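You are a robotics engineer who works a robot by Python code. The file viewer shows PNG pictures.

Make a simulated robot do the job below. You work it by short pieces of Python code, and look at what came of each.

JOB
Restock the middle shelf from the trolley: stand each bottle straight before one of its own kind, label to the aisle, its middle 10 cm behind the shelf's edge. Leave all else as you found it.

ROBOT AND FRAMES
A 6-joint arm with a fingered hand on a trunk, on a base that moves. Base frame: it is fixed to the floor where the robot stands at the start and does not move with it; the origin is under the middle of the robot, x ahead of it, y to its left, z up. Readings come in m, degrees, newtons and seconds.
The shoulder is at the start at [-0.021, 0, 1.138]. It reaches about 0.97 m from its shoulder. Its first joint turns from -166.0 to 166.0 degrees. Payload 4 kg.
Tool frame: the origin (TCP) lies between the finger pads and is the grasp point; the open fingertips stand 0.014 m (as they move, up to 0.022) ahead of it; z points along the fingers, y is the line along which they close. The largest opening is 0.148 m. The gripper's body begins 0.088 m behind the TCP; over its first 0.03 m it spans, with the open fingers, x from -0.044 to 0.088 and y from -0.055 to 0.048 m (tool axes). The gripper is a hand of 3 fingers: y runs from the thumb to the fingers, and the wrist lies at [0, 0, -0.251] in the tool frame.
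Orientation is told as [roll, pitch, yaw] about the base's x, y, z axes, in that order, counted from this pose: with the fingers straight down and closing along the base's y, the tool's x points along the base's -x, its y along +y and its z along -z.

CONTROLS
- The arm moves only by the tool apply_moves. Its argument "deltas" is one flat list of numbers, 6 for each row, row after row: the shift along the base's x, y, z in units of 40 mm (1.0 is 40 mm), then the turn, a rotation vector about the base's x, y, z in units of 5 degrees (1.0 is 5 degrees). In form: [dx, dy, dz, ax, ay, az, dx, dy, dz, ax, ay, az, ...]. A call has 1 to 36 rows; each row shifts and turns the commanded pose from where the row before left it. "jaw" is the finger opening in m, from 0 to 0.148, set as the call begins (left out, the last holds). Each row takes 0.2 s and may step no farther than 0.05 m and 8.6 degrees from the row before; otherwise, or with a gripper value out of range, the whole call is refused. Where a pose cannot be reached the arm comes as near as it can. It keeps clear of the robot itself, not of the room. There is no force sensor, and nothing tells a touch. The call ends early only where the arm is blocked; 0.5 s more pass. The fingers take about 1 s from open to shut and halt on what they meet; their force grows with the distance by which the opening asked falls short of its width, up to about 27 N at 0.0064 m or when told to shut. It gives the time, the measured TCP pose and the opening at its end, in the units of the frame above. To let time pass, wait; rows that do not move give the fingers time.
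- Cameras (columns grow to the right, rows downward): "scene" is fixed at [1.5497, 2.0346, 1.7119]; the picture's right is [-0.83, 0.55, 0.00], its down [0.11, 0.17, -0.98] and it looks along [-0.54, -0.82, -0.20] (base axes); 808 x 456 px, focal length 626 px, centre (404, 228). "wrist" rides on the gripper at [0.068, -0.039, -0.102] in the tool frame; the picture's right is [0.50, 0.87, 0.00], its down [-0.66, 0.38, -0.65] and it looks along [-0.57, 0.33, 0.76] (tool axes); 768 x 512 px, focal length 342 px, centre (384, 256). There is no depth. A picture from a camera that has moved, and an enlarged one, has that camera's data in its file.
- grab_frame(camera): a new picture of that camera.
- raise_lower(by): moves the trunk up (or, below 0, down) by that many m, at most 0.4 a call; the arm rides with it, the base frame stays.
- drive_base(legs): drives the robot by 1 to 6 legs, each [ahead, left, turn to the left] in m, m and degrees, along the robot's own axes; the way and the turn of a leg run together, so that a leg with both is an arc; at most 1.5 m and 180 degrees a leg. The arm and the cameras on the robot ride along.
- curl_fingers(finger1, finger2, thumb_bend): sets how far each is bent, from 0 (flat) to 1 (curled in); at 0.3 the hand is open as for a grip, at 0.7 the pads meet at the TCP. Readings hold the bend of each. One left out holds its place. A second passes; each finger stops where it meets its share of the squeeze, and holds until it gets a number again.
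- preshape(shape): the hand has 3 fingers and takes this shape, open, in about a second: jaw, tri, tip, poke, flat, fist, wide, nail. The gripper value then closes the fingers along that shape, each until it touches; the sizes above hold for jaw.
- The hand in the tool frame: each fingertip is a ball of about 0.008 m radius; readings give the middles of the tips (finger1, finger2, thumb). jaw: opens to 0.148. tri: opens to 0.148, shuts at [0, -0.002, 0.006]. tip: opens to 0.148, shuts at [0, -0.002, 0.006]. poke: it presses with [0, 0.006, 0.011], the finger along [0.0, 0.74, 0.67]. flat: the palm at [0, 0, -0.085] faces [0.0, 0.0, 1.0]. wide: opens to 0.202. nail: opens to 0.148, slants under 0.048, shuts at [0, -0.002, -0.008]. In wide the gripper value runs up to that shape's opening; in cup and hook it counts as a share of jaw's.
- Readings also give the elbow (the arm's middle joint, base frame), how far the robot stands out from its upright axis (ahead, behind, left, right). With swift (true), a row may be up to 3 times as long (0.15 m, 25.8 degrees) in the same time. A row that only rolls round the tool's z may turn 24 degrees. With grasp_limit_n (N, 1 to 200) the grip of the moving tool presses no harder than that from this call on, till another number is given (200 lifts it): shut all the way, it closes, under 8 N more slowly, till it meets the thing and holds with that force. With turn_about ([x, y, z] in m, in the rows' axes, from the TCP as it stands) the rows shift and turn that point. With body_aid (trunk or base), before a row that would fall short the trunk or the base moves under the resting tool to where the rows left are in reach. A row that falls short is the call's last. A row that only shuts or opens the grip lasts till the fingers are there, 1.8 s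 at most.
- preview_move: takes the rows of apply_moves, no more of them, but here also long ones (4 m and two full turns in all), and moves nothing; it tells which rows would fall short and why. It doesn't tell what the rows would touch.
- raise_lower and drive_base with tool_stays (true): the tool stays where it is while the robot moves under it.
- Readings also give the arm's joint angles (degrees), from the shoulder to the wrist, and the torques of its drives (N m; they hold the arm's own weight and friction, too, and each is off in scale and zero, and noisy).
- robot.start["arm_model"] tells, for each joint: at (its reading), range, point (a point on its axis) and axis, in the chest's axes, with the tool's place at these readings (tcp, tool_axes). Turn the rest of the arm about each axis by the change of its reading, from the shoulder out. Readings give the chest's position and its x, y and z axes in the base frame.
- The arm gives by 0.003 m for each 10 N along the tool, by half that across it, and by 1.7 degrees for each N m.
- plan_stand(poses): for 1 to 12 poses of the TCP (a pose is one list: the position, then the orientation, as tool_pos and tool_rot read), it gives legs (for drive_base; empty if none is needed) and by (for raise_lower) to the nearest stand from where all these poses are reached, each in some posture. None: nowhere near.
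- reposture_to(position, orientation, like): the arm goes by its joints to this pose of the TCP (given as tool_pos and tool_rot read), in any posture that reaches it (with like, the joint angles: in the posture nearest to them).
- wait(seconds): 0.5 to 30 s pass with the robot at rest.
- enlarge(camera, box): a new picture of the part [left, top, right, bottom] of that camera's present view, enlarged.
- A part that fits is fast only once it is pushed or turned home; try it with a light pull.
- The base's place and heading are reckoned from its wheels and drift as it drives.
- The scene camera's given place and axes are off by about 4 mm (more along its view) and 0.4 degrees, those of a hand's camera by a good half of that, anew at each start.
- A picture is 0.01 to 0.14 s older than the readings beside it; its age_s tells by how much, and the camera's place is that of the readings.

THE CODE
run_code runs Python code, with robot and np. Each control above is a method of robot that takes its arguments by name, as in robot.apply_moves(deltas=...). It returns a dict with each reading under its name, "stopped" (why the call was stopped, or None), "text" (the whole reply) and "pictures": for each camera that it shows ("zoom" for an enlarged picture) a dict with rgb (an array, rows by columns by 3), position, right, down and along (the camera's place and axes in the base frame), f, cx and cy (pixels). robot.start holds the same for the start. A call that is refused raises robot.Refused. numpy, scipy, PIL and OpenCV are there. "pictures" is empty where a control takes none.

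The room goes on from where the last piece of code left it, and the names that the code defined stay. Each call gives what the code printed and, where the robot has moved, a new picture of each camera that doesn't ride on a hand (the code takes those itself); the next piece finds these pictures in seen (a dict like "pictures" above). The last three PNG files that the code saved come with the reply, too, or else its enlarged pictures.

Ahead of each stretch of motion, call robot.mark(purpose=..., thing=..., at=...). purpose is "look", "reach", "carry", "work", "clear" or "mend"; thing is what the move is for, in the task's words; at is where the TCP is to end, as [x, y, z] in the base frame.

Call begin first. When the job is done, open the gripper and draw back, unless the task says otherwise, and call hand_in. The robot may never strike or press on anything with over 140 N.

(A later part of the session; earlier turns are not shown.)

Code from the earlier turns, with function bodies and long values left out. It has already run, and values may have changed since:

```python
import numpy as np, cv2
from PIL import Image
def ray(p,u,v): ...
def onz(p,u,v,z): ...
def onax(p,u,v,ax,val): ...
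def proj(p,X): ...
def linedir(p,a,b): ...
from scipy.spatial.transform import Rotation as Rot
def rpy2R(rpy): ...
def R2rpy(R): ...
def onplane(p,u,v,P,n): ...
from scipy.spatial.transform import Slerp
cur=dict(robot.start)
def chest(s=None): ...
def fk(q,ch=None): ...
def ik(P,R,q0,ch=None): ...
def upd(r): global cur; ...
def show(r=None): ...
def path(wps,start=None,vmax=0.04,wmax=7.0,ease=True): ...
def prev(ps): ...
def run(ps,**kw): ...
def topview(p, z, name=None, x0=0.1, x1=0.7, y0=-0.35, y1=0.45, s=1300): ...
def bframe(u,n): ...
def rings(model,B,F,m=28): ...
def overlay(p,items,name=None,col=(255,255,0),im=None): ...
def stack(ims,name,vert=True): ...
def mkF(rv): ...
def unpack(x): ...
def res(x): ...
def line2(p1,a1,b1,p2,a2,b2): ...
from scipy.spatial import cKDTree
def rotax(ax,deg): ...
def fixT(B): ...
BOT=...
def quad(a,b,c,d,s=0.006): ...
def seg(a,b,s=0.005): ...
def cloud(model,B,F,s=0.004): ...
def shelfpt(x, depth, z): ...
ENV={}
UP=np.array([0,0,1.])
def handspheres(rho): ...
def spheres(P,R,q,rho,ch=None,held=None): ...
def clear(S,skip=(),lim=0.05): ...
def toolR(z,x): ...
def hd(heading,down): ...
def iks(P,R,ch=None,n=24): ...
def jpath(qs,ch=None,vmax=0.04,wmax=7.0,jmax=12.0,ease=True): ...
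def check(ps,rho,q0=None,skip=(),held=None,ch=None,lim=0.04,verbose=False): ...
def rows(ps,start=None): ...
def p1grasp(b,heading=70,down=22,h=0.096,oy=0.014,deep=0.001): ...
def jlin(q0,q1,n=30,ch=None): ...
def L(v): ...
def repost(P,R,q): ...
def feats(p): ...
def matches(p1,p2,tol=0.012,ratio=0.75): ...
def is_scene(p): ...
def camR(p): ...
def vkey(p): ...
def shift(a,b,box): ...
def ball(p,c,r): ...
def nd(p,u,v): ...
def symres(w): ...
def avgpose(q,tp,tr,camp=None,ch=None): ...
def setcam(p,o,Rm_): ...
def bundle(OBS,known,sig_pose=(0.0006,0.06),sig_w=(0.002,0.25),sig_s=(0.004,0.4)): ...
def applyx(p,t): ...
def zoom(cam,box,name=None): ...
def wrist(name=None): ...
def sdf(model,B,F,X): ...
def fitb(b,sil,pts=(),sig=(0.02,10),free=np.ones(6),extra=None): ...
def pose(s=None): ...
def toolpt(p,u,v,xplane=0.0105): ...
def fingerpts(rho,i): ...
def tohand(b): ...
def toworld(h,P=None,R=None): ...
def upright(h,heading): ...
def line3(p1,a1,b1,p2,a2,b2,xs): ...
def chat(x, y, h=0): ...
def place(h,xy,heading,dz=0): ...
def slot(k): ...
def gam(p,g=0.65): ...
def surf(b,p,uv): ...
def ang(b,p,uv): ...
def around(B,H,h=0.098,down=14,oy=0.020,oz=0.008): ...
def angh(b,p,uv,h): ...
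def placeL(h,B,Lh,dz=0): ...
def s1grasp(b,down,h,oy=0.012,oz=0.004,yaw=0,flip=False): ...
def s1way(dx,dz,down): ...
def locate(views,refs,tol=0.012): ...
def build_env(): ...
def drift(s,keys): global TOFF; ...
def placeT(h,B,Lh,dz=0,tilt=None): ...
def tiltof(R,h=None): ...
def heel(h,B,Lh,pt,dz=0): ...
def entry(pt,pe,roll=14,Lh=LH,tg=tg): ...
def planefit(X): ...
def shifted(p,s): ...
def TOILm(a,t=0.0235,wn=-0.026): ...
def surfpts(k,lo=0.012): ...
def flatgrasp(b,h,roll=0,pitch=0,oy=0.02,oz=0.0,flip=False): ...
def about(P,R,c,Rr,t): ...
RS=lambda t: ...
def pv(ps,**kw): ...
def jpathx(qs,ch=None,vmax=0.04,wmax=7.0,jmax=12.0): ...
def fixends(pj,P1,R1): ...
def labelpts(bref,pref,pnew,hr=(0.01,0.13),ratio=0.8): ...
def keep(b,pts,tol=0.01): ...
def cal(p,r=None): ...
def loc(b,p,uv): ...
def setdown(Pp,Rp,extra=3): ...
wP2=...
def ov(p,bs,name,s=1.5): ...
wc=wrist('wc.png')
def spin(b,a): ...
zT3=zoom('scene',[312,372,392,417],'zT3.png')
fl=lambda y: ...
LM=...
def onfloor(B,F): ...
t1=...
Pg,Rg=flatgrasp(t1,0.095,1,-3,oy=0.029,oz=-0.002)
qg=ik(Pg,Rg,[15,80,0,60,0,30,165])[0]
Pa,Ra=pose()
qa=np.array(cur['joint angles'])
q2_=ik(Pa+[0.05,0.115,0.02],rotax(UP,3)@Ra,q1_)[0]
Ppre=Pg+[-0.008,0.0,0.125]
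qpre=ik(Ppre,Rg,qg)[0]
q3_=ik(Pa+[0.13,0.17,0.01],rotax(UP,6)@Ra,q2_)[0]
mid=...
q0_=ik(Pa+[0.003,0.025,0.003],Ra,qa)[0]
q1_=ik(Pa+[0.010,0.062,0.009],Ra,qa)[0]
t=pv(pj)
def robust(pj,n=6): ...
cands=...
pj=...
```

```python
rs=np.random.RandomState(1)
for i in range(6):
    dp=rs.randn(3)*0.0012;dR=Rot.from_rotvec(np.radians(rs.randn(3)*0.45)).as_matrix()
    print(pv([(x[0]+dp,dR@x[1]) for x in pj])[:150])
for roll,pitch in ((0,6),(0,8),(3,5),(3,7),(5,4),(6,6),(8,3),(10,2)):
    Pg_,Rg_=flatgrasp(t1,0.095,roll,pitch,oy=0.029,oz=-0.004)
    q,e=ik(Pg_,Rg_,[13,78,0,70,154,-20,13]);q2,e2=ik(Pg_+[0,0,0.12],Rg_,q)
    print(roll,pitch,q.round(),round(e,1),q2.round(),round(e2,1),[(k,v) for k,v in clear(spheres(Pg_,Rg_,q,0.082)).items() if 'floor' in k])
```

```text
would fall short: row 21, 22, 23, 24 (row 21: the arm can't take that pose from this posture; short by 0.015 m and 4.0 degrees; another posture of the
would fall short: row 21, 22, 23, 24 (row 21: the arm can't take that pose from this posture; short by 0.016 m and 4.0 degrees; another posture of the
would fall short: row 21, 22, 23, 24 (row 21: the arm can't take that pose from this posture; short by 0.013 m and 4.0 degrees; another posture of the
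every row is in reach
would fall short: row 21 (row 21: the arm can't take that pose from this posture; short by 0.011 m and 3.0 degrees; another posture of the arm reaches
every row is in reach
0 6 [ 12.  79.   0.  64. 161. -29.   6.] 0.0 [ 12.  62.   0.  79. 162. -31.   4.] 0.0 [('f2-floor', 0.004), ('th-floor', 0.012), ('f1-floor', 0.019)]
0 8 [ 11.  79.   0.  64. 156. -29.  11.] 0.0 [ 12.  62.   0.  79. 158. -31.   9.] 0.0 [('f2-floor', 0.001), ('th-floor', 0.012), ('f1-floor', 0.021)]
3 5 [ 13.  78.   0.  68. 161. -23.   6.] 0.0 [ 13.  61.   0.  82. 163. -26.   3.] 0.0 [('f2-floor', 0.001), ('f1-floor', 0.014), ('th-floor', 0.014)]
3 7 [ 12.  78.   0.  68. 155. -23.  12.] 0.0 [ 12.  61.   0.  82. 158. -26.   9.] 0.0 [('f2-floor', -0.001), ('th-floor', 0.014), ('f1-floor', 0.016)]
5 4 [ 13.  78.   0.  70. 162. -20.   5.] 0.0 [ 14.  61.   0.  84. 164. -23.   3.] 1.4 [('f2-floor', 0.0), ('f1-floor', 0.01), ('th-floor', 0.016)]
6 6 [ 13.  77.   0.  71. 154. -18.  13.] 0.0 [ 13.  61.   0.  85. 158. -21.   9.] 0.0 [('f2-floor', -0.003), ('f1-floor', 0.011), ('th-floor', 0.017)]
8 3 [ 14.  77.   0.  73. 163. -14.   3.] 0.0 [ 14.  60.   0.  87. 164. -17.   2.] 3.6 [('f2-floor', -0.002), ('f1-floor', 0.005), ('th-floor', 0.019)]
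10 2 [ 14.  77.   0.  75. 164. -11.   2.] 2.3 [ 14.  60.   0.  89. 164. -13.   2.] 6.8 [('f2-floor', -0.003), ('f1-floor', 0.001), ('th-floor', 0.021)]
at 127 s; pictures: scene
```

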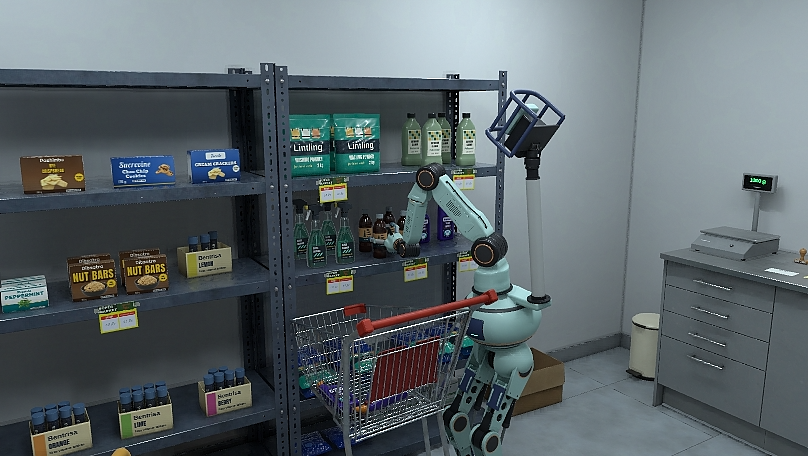

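```python
Pg,Rg=flatgrasp(t1,0.095,0,7,oy=0.029,oz=-0.006)
Rpre=flatgrasp(t1,0.095,0,9)[1];Ppre=Pg+[-0.008,0.012,0.12];qpre=ik(Ppre,Rpre,[13,62,0,80,156,-30,10])[0];print(qpre.round())
pj=jpath([qa,q0_,q1_,q2_,q3_,[17,28,0,128,98,-62,60],[13,46,0,100,140,-40,24],qpre])
check(pj,0.082,verbose=True,lim=0.05);print(pv(pj),robust(pj))
```

```text
[ 10.  61.   0.  82. 155. -30.  13.]
0 [ 0.05  -0.36   1.099] [ 61.  30.   0. 134.  37. -77.  91.] 0.0 [('f2-shelf', 0.011), ('th-P2', 0.016), ('f2-P2', 0.024)]
1 [ 0.058 -0.322  1.105] [ 57.  27.   0. 140.  41. -79.  91.] 0.0 [('f2-shelf', 0.017), ('th-P2', 0.039), ('f2-P2', 0.04)]
2 [ 0.078 -0.289  1.114] [ 51.  24.   0. 143.  45. -80.  91.] 0.0 [('f2-shelf', 0.026)]
3 [ 0.107 -0.263  1.115] [ 45.  23.   0. 144.  49. -81.  90.] 0.0 [('f2-shelf', 0.03)]
4 [ 0.141 -0.242  1.112] [ 39.  23.   0. 143.  53. -82.  89.] 0.0 [('f2-shelf', 0.04)]
5 [ 0.173 -0.219  1.108] [ 32.  24.   0. 142.  59. -83.  88.] 0.0 []
6 [ 0.189 -0.196  1.089] [ 26.  25.   0. 139.  70. -80.  83.] 0.0 []
7 [ 0.196 -0.18   1.065] [ 23.  26.   0. 136.  77. -76.  77.] 0.0 []
8 [ 0.203 -0.165  1.04 ] [ 20.  26.   0. 134.  84. -71.  71.] 0.0 []
9 [ 0.212 -0.148  1.015] [ 18.  27.   0. 131.  91. -66.  66.] 0.0 []
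10 [ 0.223 -0.13   0.991] [ 17.  28.   0. 128.  98. -62.  60.] 0.0 [('f2-near', 0.049)]
11 [ 0.237 -0.113  0.965] [ 16.  30.   0. 124. 106. -58.  53.] 0.0 [('f2-near', 0.029)]
12 [ 0.256 -0.095  0.936] [ 15.  32.   0. 120. 114. -54.  47.] 0.0 [('f2-near', 0.03)]
13 [ 0.278 -0.077  0.908] [ 15.  35.   0. 115. 121. -50.  41.] 0.0 []
14 [ 0.302 -0.06   0.881] [ 14.  38.   0. 111. 127. -47.  35.] 0.0 []
15 [ 0.327 -0.045  0.855] [ 14.  41.   0. 106. 133. -44.  30.] 0.0 []
16 [ 0.355 -0.029  0.831] [ 13.  44.   0. 102. 138. -41.  26.] 0.0 []
17 [ 0.384 -0.014  0.808] [ 13.  48.   0.  98. 142. -39.  22.] 0.0 []
18 [0.412 0.001 0.784] [ 12.  51.   0.  93. 147. -36.  19.] 0.0 []
19 [0.438 0.015 0.759] [ 11.  55.   0.  89. 150. -34.  16.] 0.0 []
20 [0.463 0.03  0.731] [ 10.  59.   0.  84. 154. -31.  14.] 0.0 [('th-far', 0.025)]
21 [0.473 0.036 0.72 ] [ 10.  61.   0.  82. 155. -30.  13.] 0.0 [('th-far', 0.015)]
22 rows; end q [ 10.1  61.2   0.   81.8 154.9 -30.3  13.2] max joint step 10.6 ik err 0.0 [('f2-shelf', (0.011, 0)), ('th-far', (0.015, 21)), ('th-P2', (0.016, 0)), ('f2-P2', (0.024, 0)), ('f2-near', (0.029, 11)), ('f1-P1', (0.031, 0)), ('f1-P2', (0.034, 0)), ('f2-P1', (0.035, 0)), ('palm-shelf', (0.049, 0))]
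every row is in reach 6
at 127 s; pictures: scene
```

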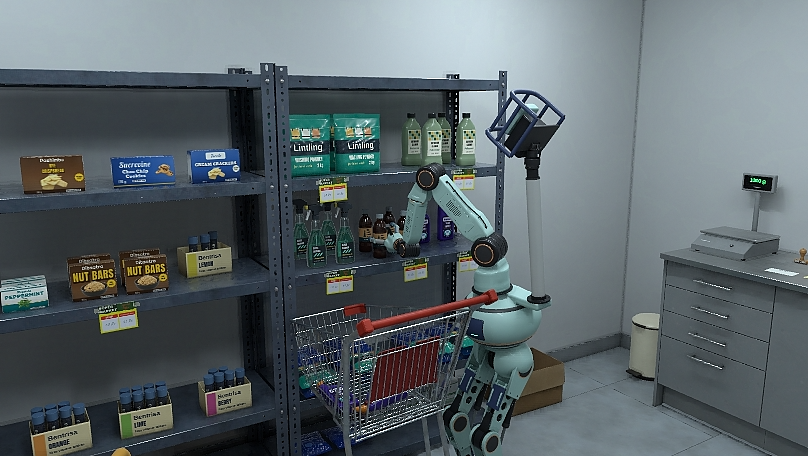

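```python
def slerpR(Ra_,Rb_,t): return Slerp([0,1],Rot.from_matrix([Ra_,Rb_]))(t).as_matrix()
Rm=rotax(UP,3)@Ra
wps=[(Pa+[0.003,0.025,0.003],Ra),(Pa+[0.010,0.062,0.009],Ra),(Pa+[0.05,0.113,0.015],Rm),(Pa+[0.14,0.165,0.0],slerpR(Rm,Rpre,0.10)),
     (np.array([0.32,-0.14,1.02]),slerpR(Rm,Rpre,0.38)),(np.array([0.43,-0.02,0.86]),slerpR(Rm,Rpre,0.76)),(Ppre,Rpre)]
pj=path(wps)
check(pj,0.082,verbose=True,lim=0.05);t=pv(pj);print(t,robust(pj))
```

```text
0 [ 0.05  -0.361  1.099] [ 61.  30.   0. 134.  37. -77.  91.] 0.0 [('f2-shelf', 0.011), ('th-P2', 0.016), ('f2-P2', 0.024)]
1 [ 0.057 -0.322  1.105] [ 57.  27.   0. 140.  41. -79.  91.] 0.0 [('f2-shelf', 0.017), ('th-P2', 0.039), ('f2-P2', 0.04)]
2 [ 0.079 -0.289  1.11 ] [ 51.  25.   0. 143.  44. -81.  91.] 0.0 [('f2-shelf', 0.022)]
3 [ 0.108 -0.263  1.111] [ 45.  23.   0. 144.  50. -80.  90.] 0.0 [('f2-shelf', 0.027)]
4 [ 0.142 -0.243  1.106] [ 38.  22.   0. 142.  57. -77.  86.] 0.0 [('f2-shelf', 0.041)]
5 [ 0.177 -0.225  1.099] [ 32.  21.   0. 139.  64. -74.  81.] 0.0 []
6 [ 0.211 -0.206  1.089] [ 27.  21.   0. 135.  71. -70.  76.] 0.0 []
7 [ 0.243 -0.189  1.074] [ 23.  22.   0. 131.  78. -66.  71.] 0.0 []
8 [ 0.274 -0.171  1.056] [ 20.  23.   0. 126.  84. -62.  67.] 0.0 []
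9 [ 0.302 -0.153  1.035] [ 17.  25.   0. 122.  90. -59.  63.] 0.0 []
10 [ 0.328 -0.133  1.012] [ 15.  27.   0. 118.  96. -56.  58.] 0.0 []
11 [ 0.351 -0.112  0.988] [ 13.  30.   0. 114. 102. -53.  55.] 0.0 []
12 [ 0.372 -0.09   0.962] [ 12.  32.   0. 110. 108. -50.  51.] 0.0 []
13 [ 0.391 -0.068  0.934] [ 11.  35.   0. 107. 113. -47.  48.] 0.0 []
14 [ 0.408 -0.047  0.905] [ 10.  39.   0. 103. 119. -44.  44.] 0.0 []
15 [ 0.424 -0.028  0.874] [  9.  42.   0. 100. 124. -41.  40.] 0.0 []
16 [ 0.438 -0.011  0.841] [  9.  46.   0.  96. 131. -38.  35.] 0.0 []
17 [0.45  0.005 0.807] [  9.  50.   0.  92. 137. -35.  30.] 0.0 [('th-far', 0.047)]
18 [0.461 0.019 0.771] [  9.  54.   0.  88. 144. -33.  24.] 0.0 [('th-far', 0.033)]
19 [0.47  0.031 0.734] [ 10.  59.   0.  84. 152. -31.  16.] 0.0 [('th-far', 0.02)]
20 [0.473 0.036 0.72 ] [ 10.  61.   0.  82. 155. -30.  13.] 0.0 [('th-far', 0.015)]
21 rows; end q [ 10.1  61.2   0.   81.8 154.9 -30.3  13.2] max joint step 7.8 ik err 0.0 [('f2-shelf', (0.011, 0)), ('th-far', (0.015, 20)), ('th-P2', (0.016, 0)), ('f2-P2', (0.024, 0)), ('f1-P1', (0.031, 0)), ('f1-P2', (0.034, 0)), ('f2-P1', (0.035, 0)), ('palm-shelf', (0.048, 0))]
every row is in reach 6
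at 127 s; pictures: scene
```

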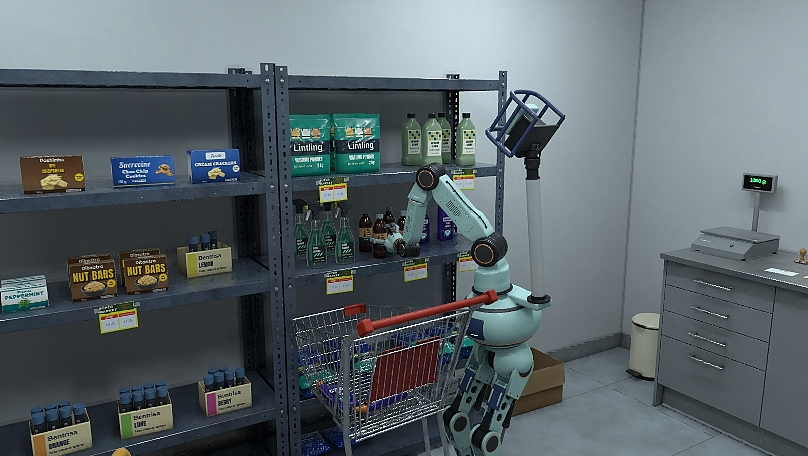

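```python
d=rows(pj)
robot.mark(purpose='clear',thing='pine floor cleaner bottle',at=L(pj[3][0]))
r=upd(robot.apply_moves(deltas=[float(x) for x in d[:4].ravel()],jaw=0.148));show(r)
if not r['stopped']:
    wP2s=wrist('w_p2s.png')
    robot.mark(purpose='reach',thing='toilet cleaner bottle by the far wall of the trolley',at=L(Pg))
    r=run(pj[4:])
    wT1=wrist('w_t1.png');ov(wT1,[BOT['T1'],BOT['T2']],'o1.png')
```

```text
stopped None | pos [0.1084, -0.2622, 1.1109] rot [-77.4, 87.2, 8.8] gap 0.1471 bend [0.3, 0.3, 0.31] q [44.3, 23.1, 0.0, 143.9, 50.4, -80.5, 89.6] base [-0.0622, 0.1962, 0.6] t 128.4
stopped None | pos [0.4722, 0.0355, 0.7202] rot [-0.2, 13.9, 88.7] gap 0.1471 bend [0.3, 0.3, 0.31] q [10.1, 61.3, 0.0, 81.7, 154.8, -30.4, 13.2] base [-0.0622, 0.1961, 0.6] t 132.2
at 132 s; pictures: scene, w_p2s.png, w_t1.png, o1.png
```

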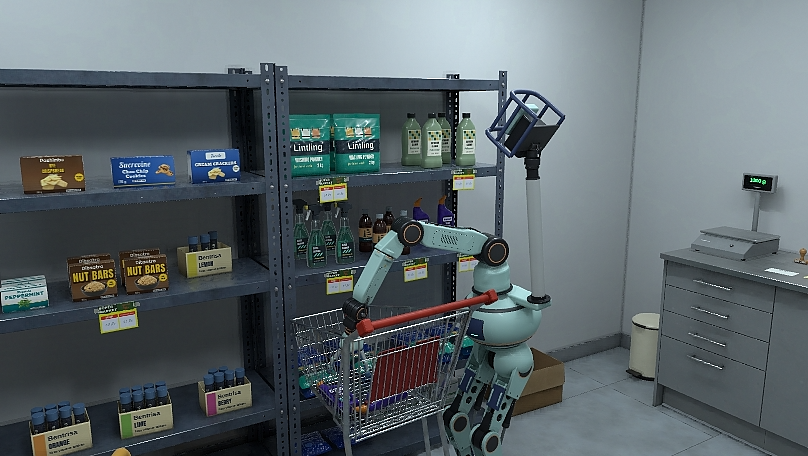

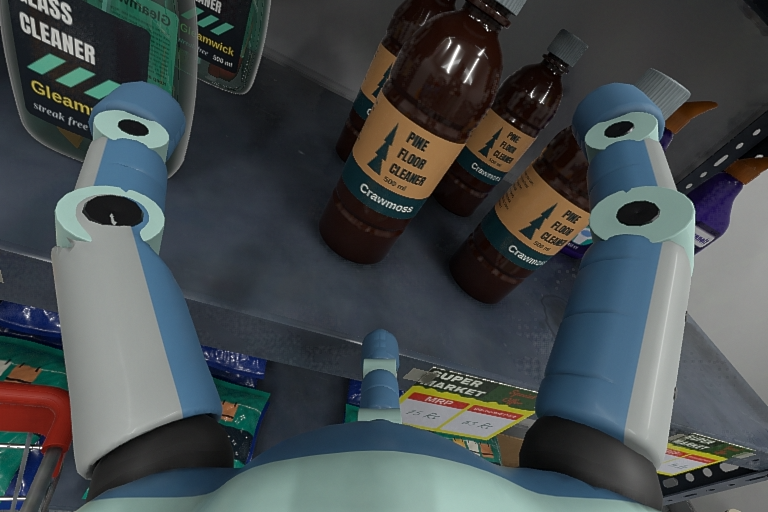

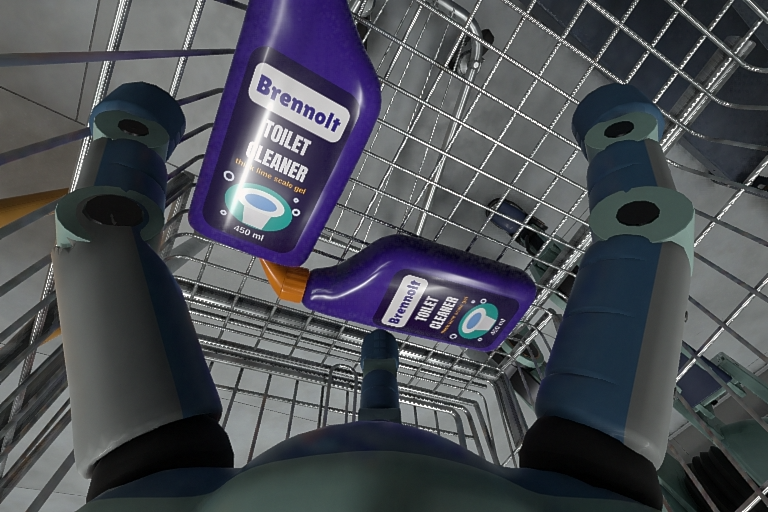

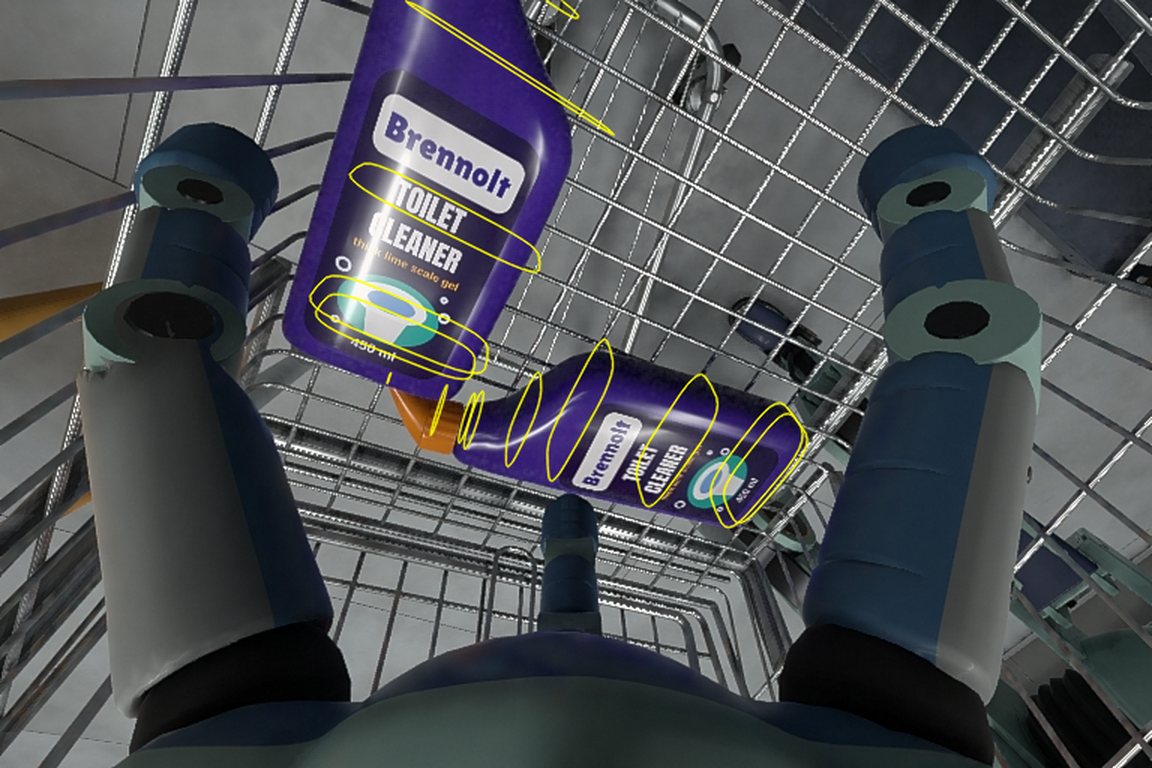

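```python
sw1=[(247,5),(232,65),(215,130),(200,180),(188,220),(200,236),(250,254),(296,267),(310,255),(335,205),(360,155),(380,105),(372,62),(352,18)]
pw1=[(LM['TL'],wT1,(257,60)),(LM['BL'],wT1,(247,94)),(LM['TR'],wT1,(352,109)),(LM['BR'],wT1,(337,145)),(LM['ell'],wT1,(258,207)),(LM['ml'],wT1,(249,233))]
sz1=[(475,305),(475,335),(440,265),(400,228),(270,137),(180,135),(115,122),(75,200),(150,290),(220,370),(48,140)]
pz1=[(LM['TL'],zT3,(173,184)),(LM['BL'],zT3,(183,211)),(LM['TR'],zT3,(303,151)),(LM['BR'],zT3,(314,176)),(LM['ell'],zT3,(332,265))]
ta=fitb(t1,[(wT1,sw1)],pts=pw1)
tb=fitb(t1,[(wT1,sw1),(zT3,sz1)],pts=pw1+pz1)
print(np.round(onfloor(ta[1],ta[2]),1)*2,np.round(onfloor(tb[1],tb[2]),1)*2)
ov(wT1,[tb],'o1.png');ov(zT3,[tb],'o2.png')
zw=zoom('wrist',[90,0,420,280],'zw.png')
```

```text
res [ 0.  -1.  -1.7 -1.3  0.6  0.9 -0.9 -0.6  0.3  0.5  0.6 -1.9  2.8 -2.   0.6 -1.   0.  -0.8  0.1 -0.1 -1.2  0.   0.1  1.3  0.8  0.   0.8 -1.3 -0.5 -0.1 -0.8
 -0.4] 
B [0.5183 0.1322 0.5905] u [ 0.0019 -0.9985  0.0555] n [0.0458 0.0555 0.9974]
res [-0.3 -1.6 -2.5 -2.4 -0.8  0.1 -1.6 -0.5  0.3 -0.4 -1.  -4.1 -0.6 -5.1  0.4 -0.4  0.6 -0.  -0.4 -1.8  0.7 -2.2 -3.6 -2.2 -2.1  1.  -1.4  0.1 -0.9 -0.  -0.2
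 -1.4 -2.1 -0.   0.6 -1.  -0.2 -0.1 -1.5 -0.7 -0.9 -0.8 -0.5 -0.7  1.2 -1.7 -1.2 -0.6  2.1  0.8  1.1 -2.8 -0.1 -0.8  1.7  0.3  0.5 -1.1] 
B [0.5191 0.1307 0.593 ] u [-0.0134 -0.9961  0.0876] n [0.0175 0.0874 0.996 ]
[4.2 0.8 7.  3.6] [7.8 8.2 9.  9.2]
at 132 s; pictures: o1.png, o2.png, zw.png
```

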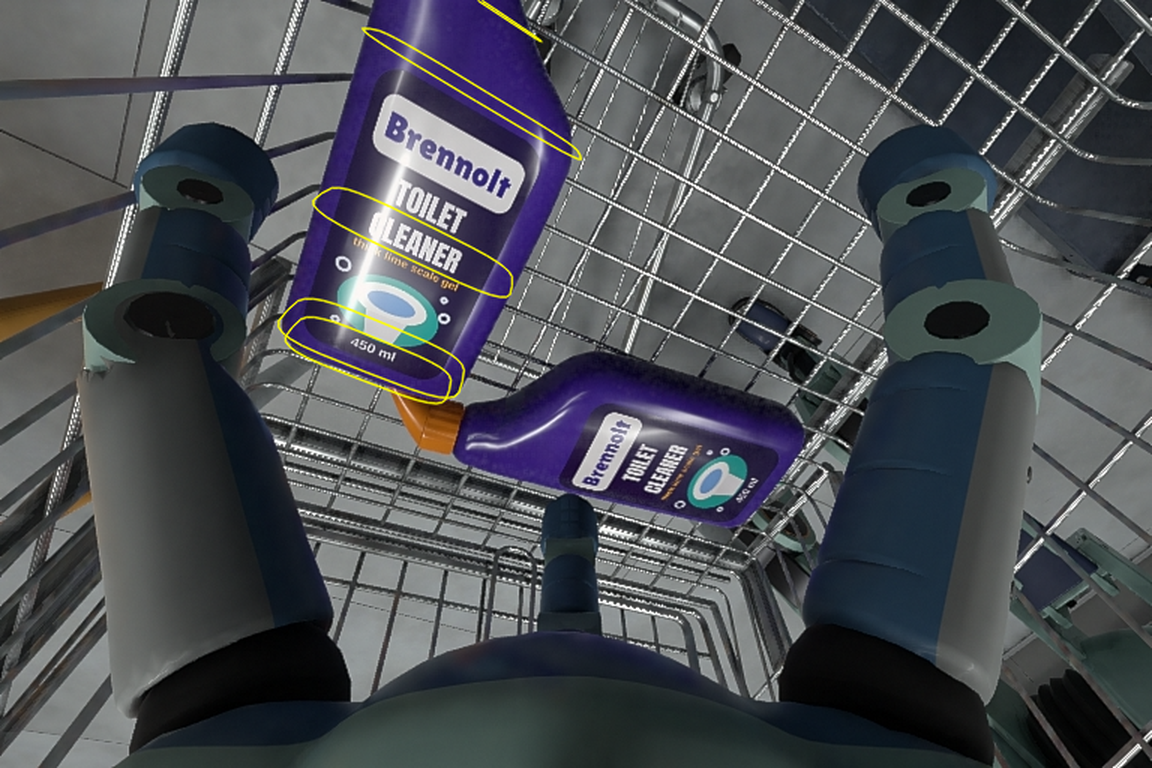

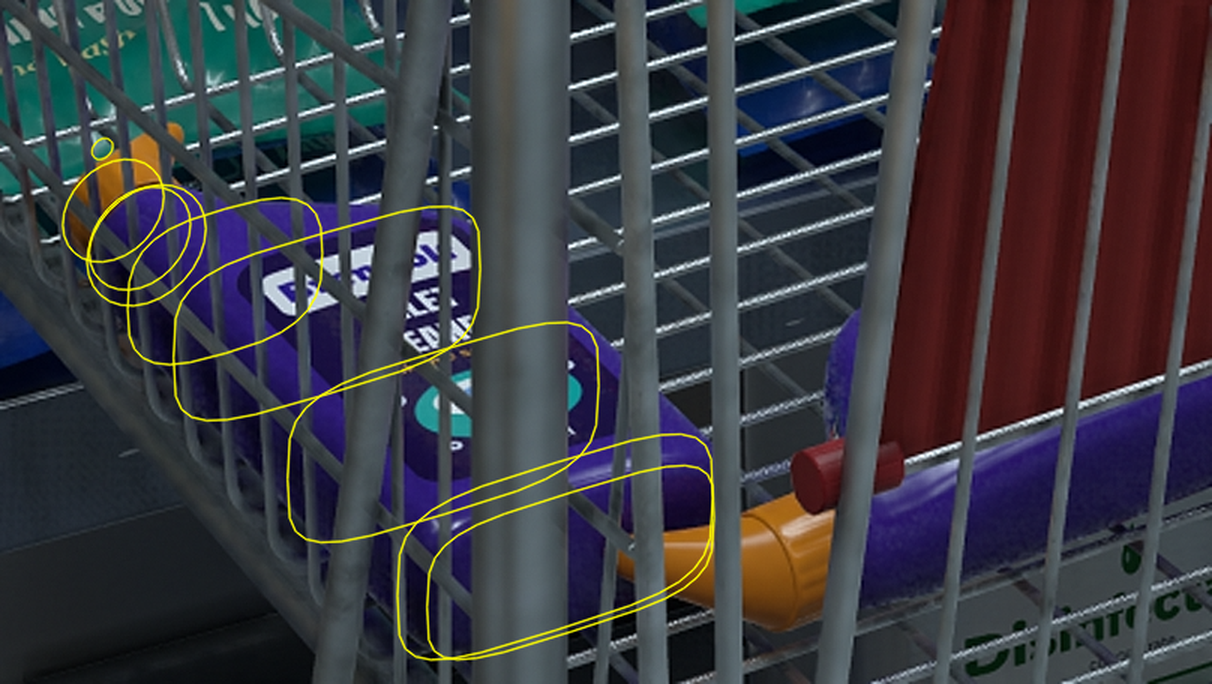

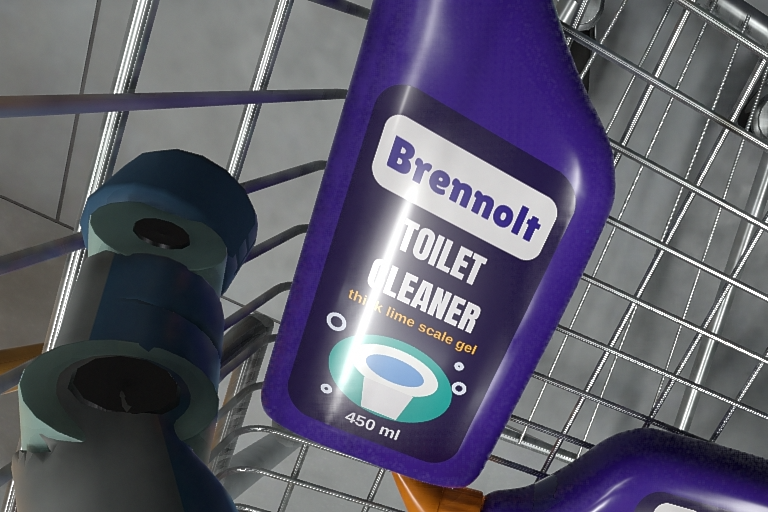

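```python
def plane(p,a,b):
    o,d1=ray(p,*a);_,d2=ray(p,*b);n=np.cross(d1,d2);return o,n/np.linalg.norm(n)
def line2(pa,pb,ys=(-0.05,0.035,0.12)):
    out=[]
    for y in ys:
        A=np.array([pa[1],pb[1],[0,1,0]]);out.append(np.linalg.solve(A,[pa[1]@pa[0],pb[1]@pb[0],y]))
    return np.array(out)
zf=zoom('scene',[296,340,386,415],'zf.png')
wl=[plane(zw,(287,0),(234,172)),plane(zw,(148,0),(14,490))]
sl_={'low':plane(zT3,(0,150),(300,405)),'mid':plane(zT3,(0,85),(415,362)),'up':plane(zT3,(190,0),(410,163))}
wall=lambda X:X[:,0]-(0.5637+0.0667*(X[:,1]-0.035)+0.137*(X[:,2]-0.57))
for i,a in enumerate(wl):
    for k,b in sl_.items():
        X=line2(a,b);print(i,k,X.round(4).tolist(),wall(X).round(4))
print(fingerpts(0.082,2).round(4))
```

```text
0 low [[0.5766, -0.05, 0.6176], [0.5799, 0.035, 0.6214], [0.5832, 0.12, 0.6251]] [0.0121 0.0092 0.0062]
0 mid [[0.5694, -0.05, 0.6403], [0.5712, 0.035, 0.6486], [0.573, 0.12, 0.657]] [ 0.0017 -0.0033 -0.0083]
0 up [[0.5465, -0.05, 0.7117], [0.5497, 0.035, 0.7158], [0.5528, 0.12, 0.7198]] [-0.0309 -0.034  -0.0371]
1 low [[0.5949, -0.05, 0.6382], [0.5997, 0.035, 0.6438], [0.6046, 0.12, 0.6493]] [0.0275 0.0259 0.0243]
1 mid [[0.5866, -0.05, 0.6564], [0.5897, 0.035, 0.6659], [0.5927, 0.12, 0.6754]] [0.0168 0.0128 0.0089]
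1 up [[0.5569, -0.05, 0.7219], [0.5617, 0.035, 0.7276], [0.5665, 0.12, 0.7332]] [-0.0219 -0.0236 -0.0252]
[[ 0.     -0.038  -0.088 ]
 [ 0.     -0.0423 -0.0815]
 [ 0.     -0.0467 -0.075 ]
 [ 0.     -0.051  -0.0685]
 [ 0.     -0.0553 -0.062 ]
 [ 0.     -0.0597 -0.0555]
 [ 0.     -0.064  -0.049 ]
 [ 0.     -0.064  -0.049 ]
 [ 0.     -0.0666 -0.0418]
 [ 0.     -0.0693 -0.0345]
 [ 0.     -0.0719 -0.0272]
 [ 0.     -0.0745 -0.02  ]
 [ 0.     -0.0745 -0.02  ]
 [ 0.     -0.0766 -0.0135]
 [ 0.     -0.0788 -0.007 ]
 [ 0.     -0.0809 -0.0005]
 [ 0.     -0.083   0.006 ]]
at 132 s; pictures: zf.png
```

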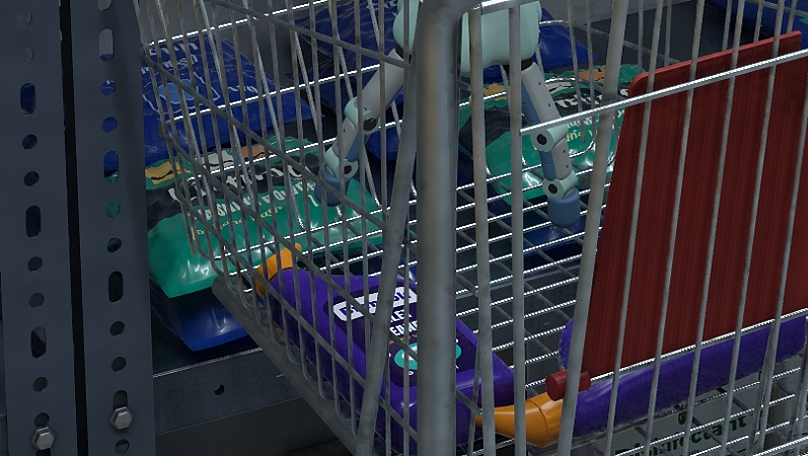

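```python
zA=zoom('scene',[296,325,386,425],'zA.png')
zB=zoom('wrist',[0,0,270,330],'zB.png')
def wallline(z,dx=0,y0=-0.17,y1=0.24):
    y=np.linspace(y0,y1,20);return np.c_[0.5637+dx+0.0667*(y-0.035)+0.137*(z-0.57),y,np.full(20,z)]
print(zA['rgb'].shape,zB['rgb'].shape)
im=overlay(zA,[wallline(z) for z in (0.6,0.65,0.7,0.75,0.8)]);Image.fromarray(im).resize((im.shape[1]*2,im.shape[0]*2),Image.LANCZOS).save('zA.png')
im=overlay(zB,[wallline(z,y0=-0.02) for z in (0.6,0.65,0.7,0.75)]);Image.fromarray(gam({'rgb':im}) if False else im).resize((im.shape[1]*2,im.shape[0]*2),Image.LANCZOS).save('zB.png')
```

```text
(456, 808, 3) (512, 768, 3)
at 132 s; pictures: zA.png, zB.png
```

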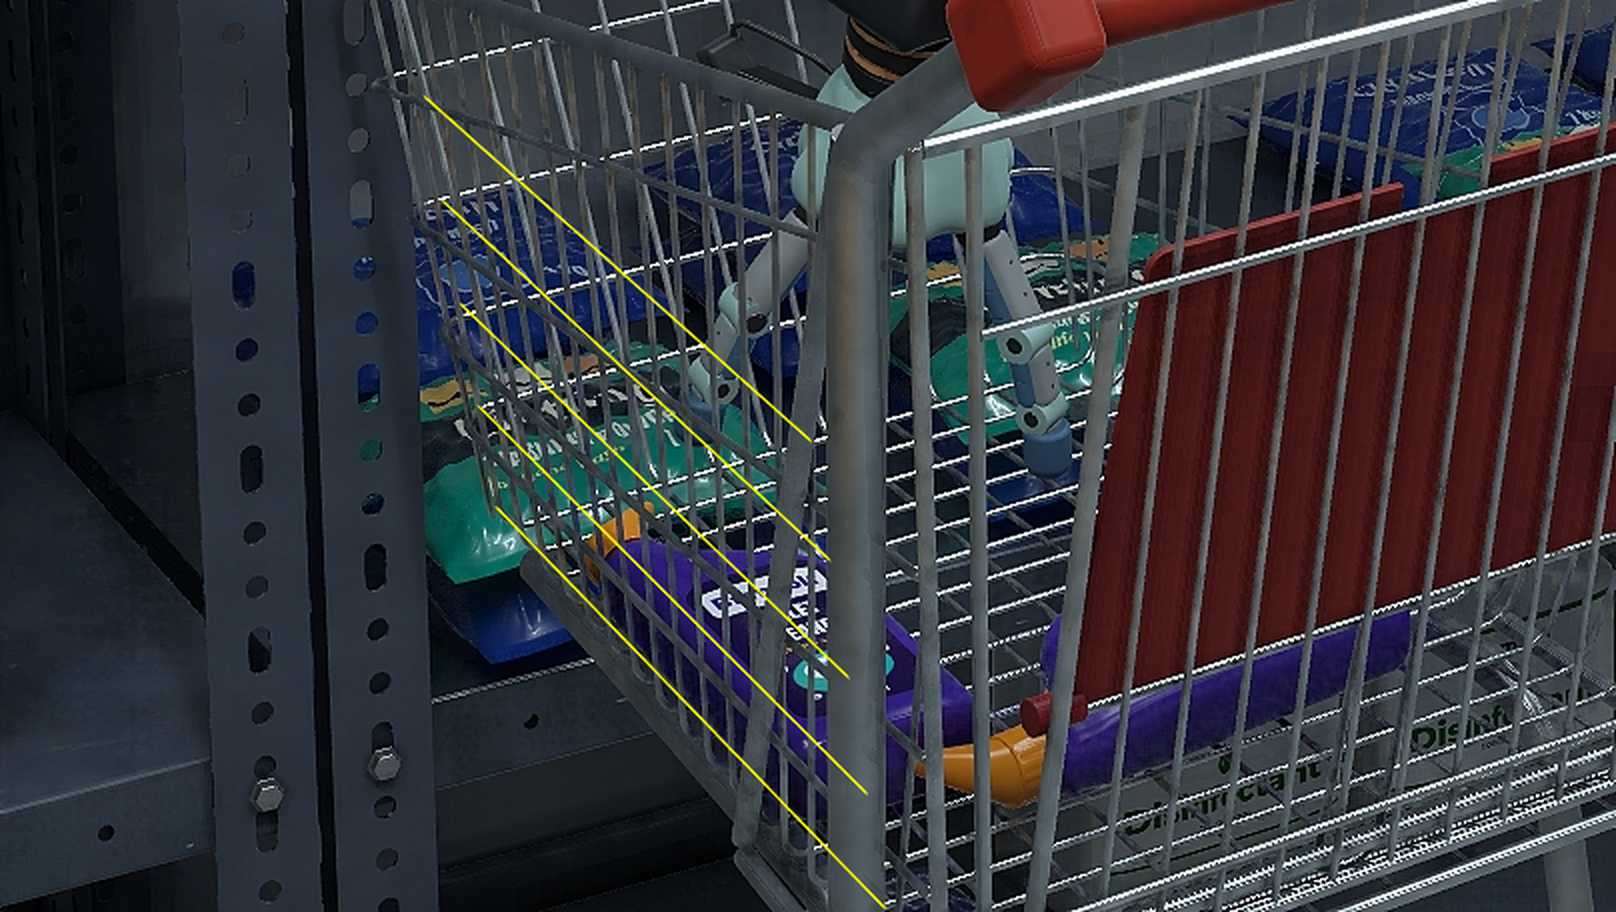

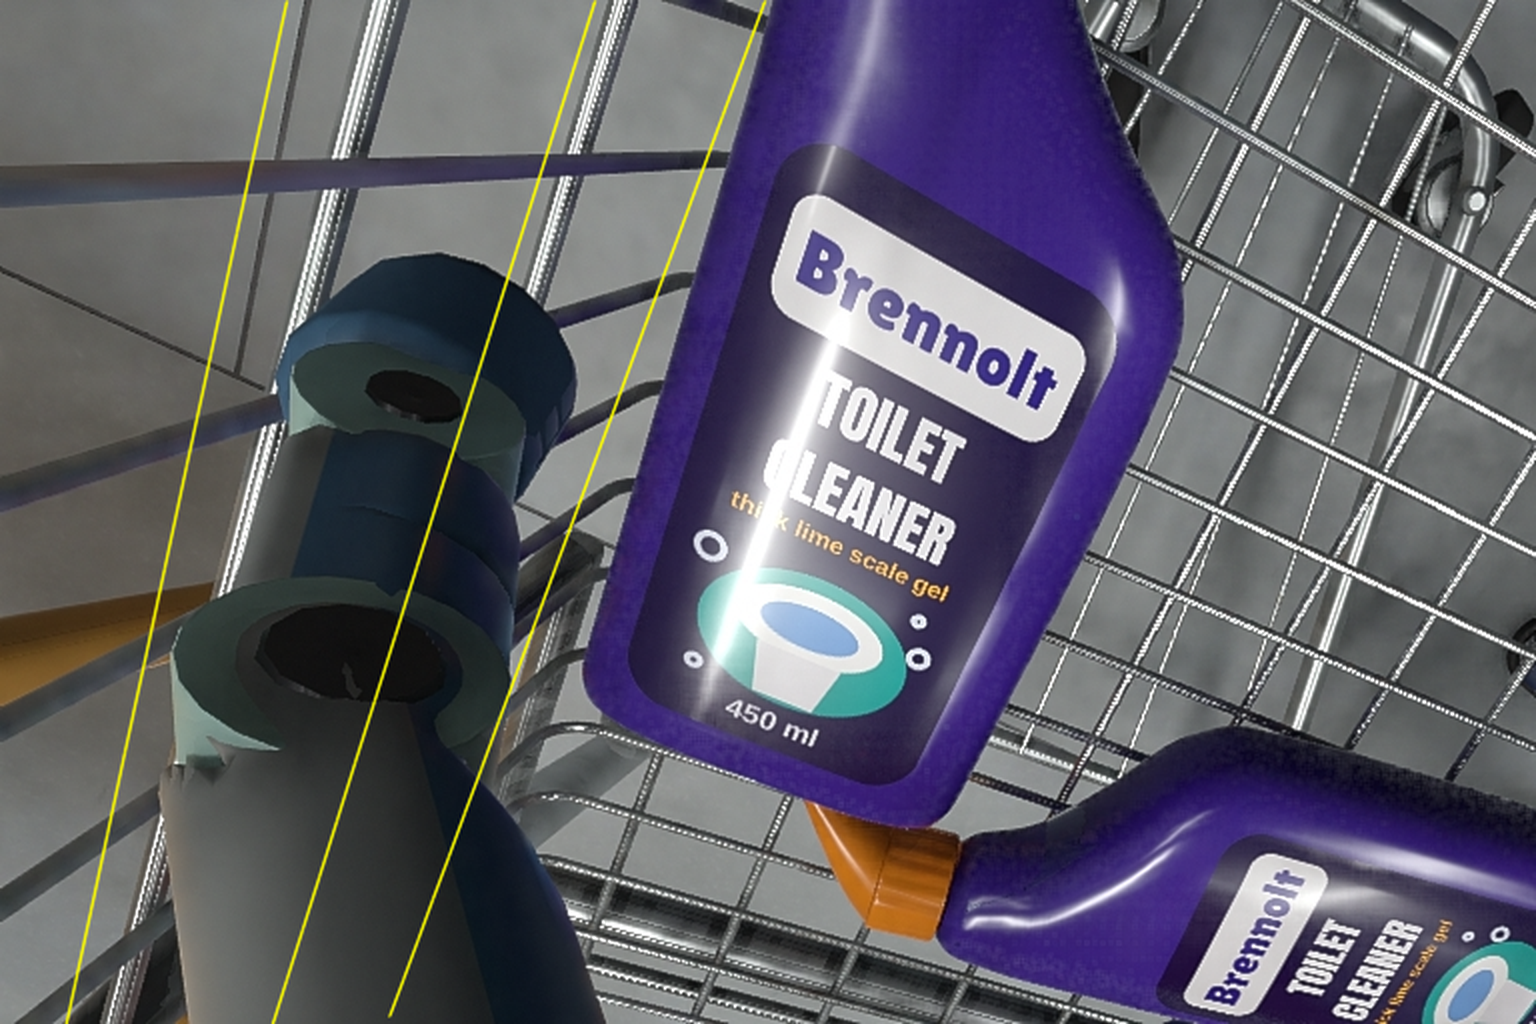

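```python
pw2=[(LM['TL'],wT1,(381,325)),(LM['BL'],wT1,(403,328)),(LM['TR'],wT1,(408,274)),(LM['BR'],wT1,(429,279)),(LM['ell'],wT1,(478,322))]
pP2=[(LM['BL'],wP2,(123,37)),(LM['TR'],wP2,(235,41)),(LM['BR'],wP2,(233,81))]
t2=fitb(BOT['T2'],[(wT1,[(400,235),(470,252),(525,272),(536,290),(495,352),(430,341),(340,320),(365,246)])],pts=pw2+[(LM['ell'],wc,(177,35)),(LM['ml'],wc,(180,72))])
print(np.round(onfloor(t2[1],t2[2]),1)*2)
fl2=lambda y:fl(y)+0.005
def onfloor2(B,F):
    return [((B+F@[w,-0.0232,h])[2]-fl2((B+F@[w,-0.0232,h])[1]))/0.002 for w in (-0.03,0.03) for h in (0.015,0.13)]
t1=fitb(t1,[(wT1,sw1)],pts=pw1+pz1,extra=onfloor2)
BOT['T1']=t1;BOT['T2']=t2
_build0=build_env
def build_env():
    _build0()
    T,r_=ENV['floor'];ENV['floor']=(cKDTree(T.data+[0,0,0.005]),r_)
    T,r_=ENV['far'];ENV['far']=(cKDTree(T.data+[0.005,0,0]),0.002)
build_env()
ov(wT1,[t1,t2],'o1.png')
Pg,Rg=flatgrasp(t1,0.09,0,7,oy=0.028,oz=-0.004)
for rho in (0.082,[0.058,0.058,0.082]):
    for dP in ([0,0,0],[-0.008,0,0.022],[-0.03,0,0.022],[-0.02,0,0]):
        print(rho,dP,list(clear(spheres(Pg+dP,Rg,None,rho),lim=0.02).items()))
```

```text
res [-2.4  0.7 -0.2 -1.2  0.4 -0.5 -0.2  1.6  1.4 -0.1 -0.8 -0.6 -0.7 -0.1  0.1  1.4  0.6  0.  -0.4 -0.2  1.1 -0.2 -1.1 -1.1  2.   1.  -0.5  1.5  0.7] 
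B [0.2773 0.1034 0.5929] u [ 0.9898  0.1406 -0.0222] n [0.014  0.0588 0.9982]
[6.6 5.4 4.8 3.8]
res [-1.5 -2.3 -2.7 -2.   0.1  0.7 -0.6  0.2  0.1 -0.1 -0.2 -3.   0.2 -3.7  0.6 -0.6  0.1 -1.2  0.5 -0.1 -1.  -1.2 -0.   1.1 -0.4 -0.2  0.4 -1.8 -0.8 -0.2 -1.3
 -0.7 -1.   1.7 -2.2 -1.6 -0.2  1.8  0.4  1.7 -3.6 -0.6 -0.2  1.1 -0.7  0.8 -0.9  0.8  1.6  1.1  1.8] 
B [0.5185 0.1304 0.5914] u [-0.0002 -0.9952  0.0979] n [0.0084 0.0979 0.9952]
0.082 [0, 0, 0] [('th-far', -0.01), ('th-T1', -0.004), ('f2-T2', 0.0), ('f2-floor', 0.005), ('f2-T1', 0.011), ('th-floor', 0.016)]
0.082 [-0.008, 0, 0.022] [('f2-T2', -0.004), ('th-T1', -0.002), ('th-far', -0.001)]
0.082 [-0.03, 0, 0.022] [('f2-T2', -0.008), ('th-T1', -0.006)]
0.082 [-0.02, 0, 0] [('th-T1', -0.01), ('f2-T2', -0.009), ('f2-floor', 0.005), ('th-far', 0.008), ('th-floor', 0.014)]
[0.058, 0.058, 0.082] [0, 0, 0] [('th-far', -0.01), ('th-T1', -0.004), ('f2-T1', 0.003), ('f1-T1', 0.005), ('f2-floor', 0.008), ('th-floor', 0.016), ('f2-T2', 0.019)]
[0.058, 0.058, 0.082] [-0.008, 0, 0.022] [('th-T1', -0.002), ('th-far', -0.001), ('f2-T1', 0.013), ('f2-T2', 0.017), ('f1-T1', 0.018)]
[0.058, 0.058, 0.082] [-0.03, 0, 0.022] [('th-T1', -0.006), ('f2-T2', -0.001)]
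[0.058, 0.058, 0.082] [-0.02, 0, 0] [('th-T1', -0.01), ('f2-T2', 0.002), ('f2-floor', 0.008), ('th-far', 0.008), ('th-floor', 0.014)]
at 132 s; pictures: o1.png
```

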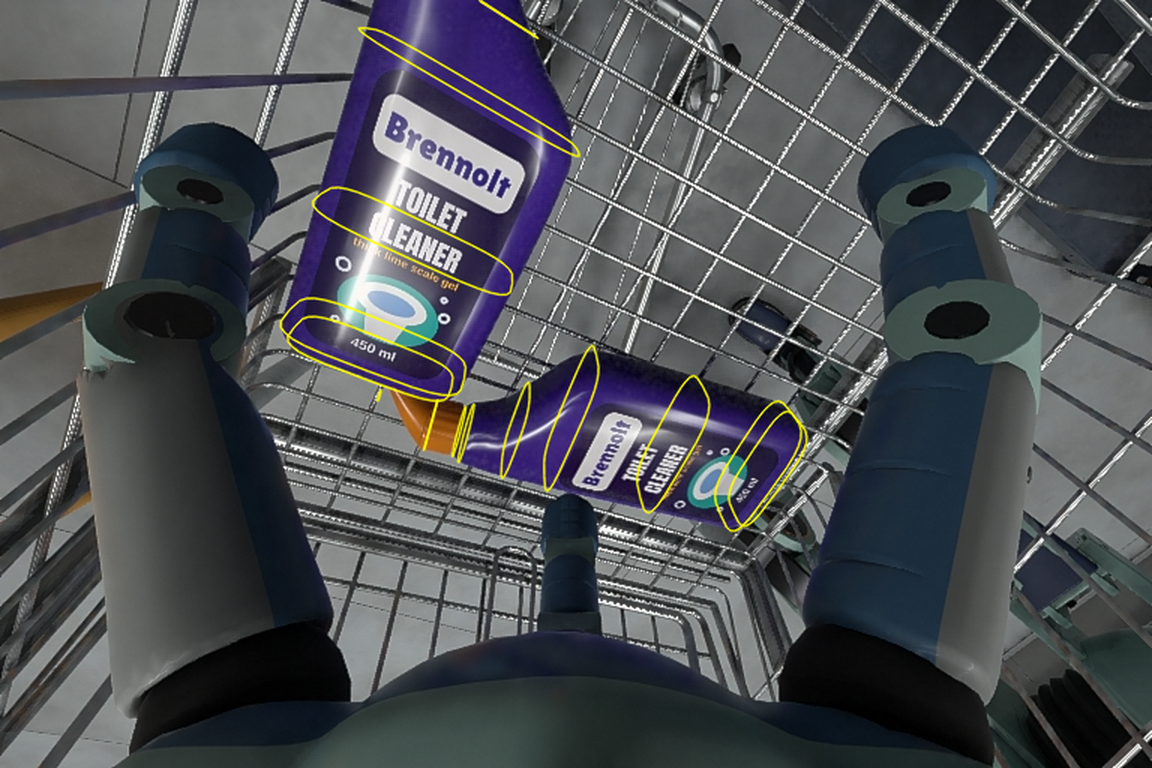

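```python
Pg,Rg=flatgrasp(t1,0.098,0,7,oy=0.028,oz=-0.004)
tip=np.array([0,-0.0815,0.006])
X=t1[1]+t1[2]@[-0.0455,0.0235,0.098];print('tip',X,'to bottle',sdf(*t1,X[None]),ENV['T1'][0].query(X)[0],'to wall',ENV['far'][0].query(X)[0]-ENV['far'][1])
Ph=X-Rg@tip;print(Ph,Pg)
ps=path([(Ph+[0,0,0.025],Rg)],vmax=0.03,ease=False);ps+=path([(Ph,Rg)],start=(Ph+[0,0,0.025],Rg),vmax=0.012)
check(ps,[0.06,0.06,0.082],verbose=True,lim=0.02);print(pv(ps))
```

```text
tip [0.5642 0.0351 0.624 ] to bottle [0.009] 0.008212060211847772 to wall 0.010104097885683803
[0.4828 0.0365 0.6305] [0.4905 0.0337 0.6051]
0 [0.476 0.036 0.698] [ 10.  64.   0.  79. 155. -30.  12.] 0.0 [('th-far', 0.015)]
1 [0.479 0.036 0.677] [ 10.  68.   0.  76. 156. -30.  11.] 0.0 [('th-far', 0.009)]
2 [0.483 0.036 0.656] [ 10.  71.   0.  72. 157. -31.  10.] 0.0 [('th-far', 0.002)]
3 [0.483 0.036 0.651] [ 10.  72.   0.  71. 157. -30.  10.] 0.0 [('th-far', 0.002), ('th-T1', 0.016)]
4 [0.483 0.036 0.642] [ 10.  73.   0.  70. 157. -30.  10.] 0.0 [('th-far', 0.001), ('th-T1', 0.009), ('f2-T1', 0.019)]
5 [0.483 0.036 0.634] [ 10.  74.   0.  69. 157. -30.  10.] 0.0 [('th-far', -0.001), ('th-T1', 0.002), ('f2-T1', 0.015)]
6 [0.483 0.036 0.631] [ 10.  75.   0.  69. 157. -30.  10.] 0.0 [('th-far', -0.001), ('th-T1', -0.0), ('f2-T1', 0.015)]
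7 rows; end q [ 10.1  74.6   0.   68.8 157.  -30.2  10.2] max joint step 3.6 ik err 0.0 [('th-far', (-0.001, 5)), ('th-T1', (-0.0, 6)), ('f2-T1', (0.015, 5)), ('f2-T2', (0.019, 6))]
every row is in reach
at 132 s; pictures: scene
```

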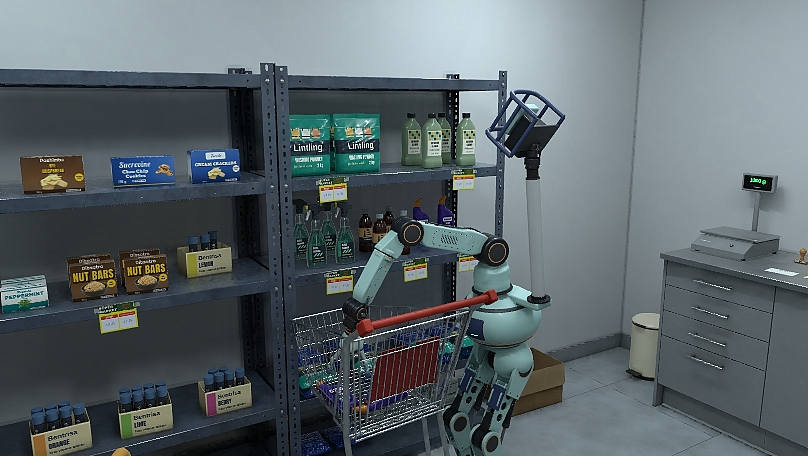

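```python
robot.mark(purpose='reach',thing='toilet cleaner bottle by the far wall of the trolley',at=L(Ph))
r=upd(robot.curl_fingers(finger1=0.42,finger2=0.42));show(r);print(cur['fingertips'])
def hforce(t0,q0):
    "change of the outer force on the tool from the change of torques (gravity change not removed)"
    q=np.array(cur['joint angles']);P=fk(q)[0];J=np.array([(fk(q+np.eye(7)[i]*0.01)[0]-P)/np.radians(0.01) for i in range(7)])
    w=np.array([1/0.4,1/0.5,0,1/0.25,1/0.08,1/0.08,0]);dt=np.array(cur['joint torques'])-t0
    return -np.linalg.lstsq(J*w[:,None],dt*w,rcond=None)[0]
Ph=Ph+[-0.0005,0,0]
ps=path([(Ph+[-0.001,0,0.025],Rg)],vmax=0.03,ease=False);ps+=path([(Ph,Rg)],start=(Ph+[-0.001,0,0.025],Rg),vmax=0.012)
t0=np.array(cur['joint torques'])
r=run(ps);print(cur['fingertips'],np.round(t0,2),np.round(cur['joint torques'],2))
wh=wrist('wh.png');ov(wh,[t1,t2],'o1.png');zh=zoom('scene',[312,372,392,417],'zh.png')
```

```text
stopped None | pos [0.4719, 0.0353, 0.7205] rot [-0.2, 13.9, 88.7] gap 0.1103 bend [0.41, 0.4, 0.31] q [10.1, 61.2, 0.0, 81.9, 154.8, -30.3, 13.2] base [-0.0622, 0.1961, 0.6] t 133.5
[[0.0538, 0.0313, 0.0067], [-0.0536, 0.0321, 0.0055], [-0.0006, -0.0823, 0.0059]]
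stopped None | pos [0.4836, 0.0361, 0.6308] rot [0.4, 12.7, 89.8] gap 0.1081 bend [0.42, 0.42, 0.32] q [10.1, 74.7, 0.0, 68.9, 156.9, -30.0, 10.6] base [-0.0622, 0.1961, 0.6] t 135.4
[[0.0524, 0.0301, 0.0061], [-0.0515, 0.0301, 0.006], [-0.0006, -0.0823, 0.0059]] [  0.28 -25.18  -0.22  -4.76  -0.17  -0.11  -0.03] [  0.07 -25.83  -0.28  -4.86  -0.11  -0.14  -0.07]
at 135 s; pictures: scene, wh.png, o1.png, zh.png
```

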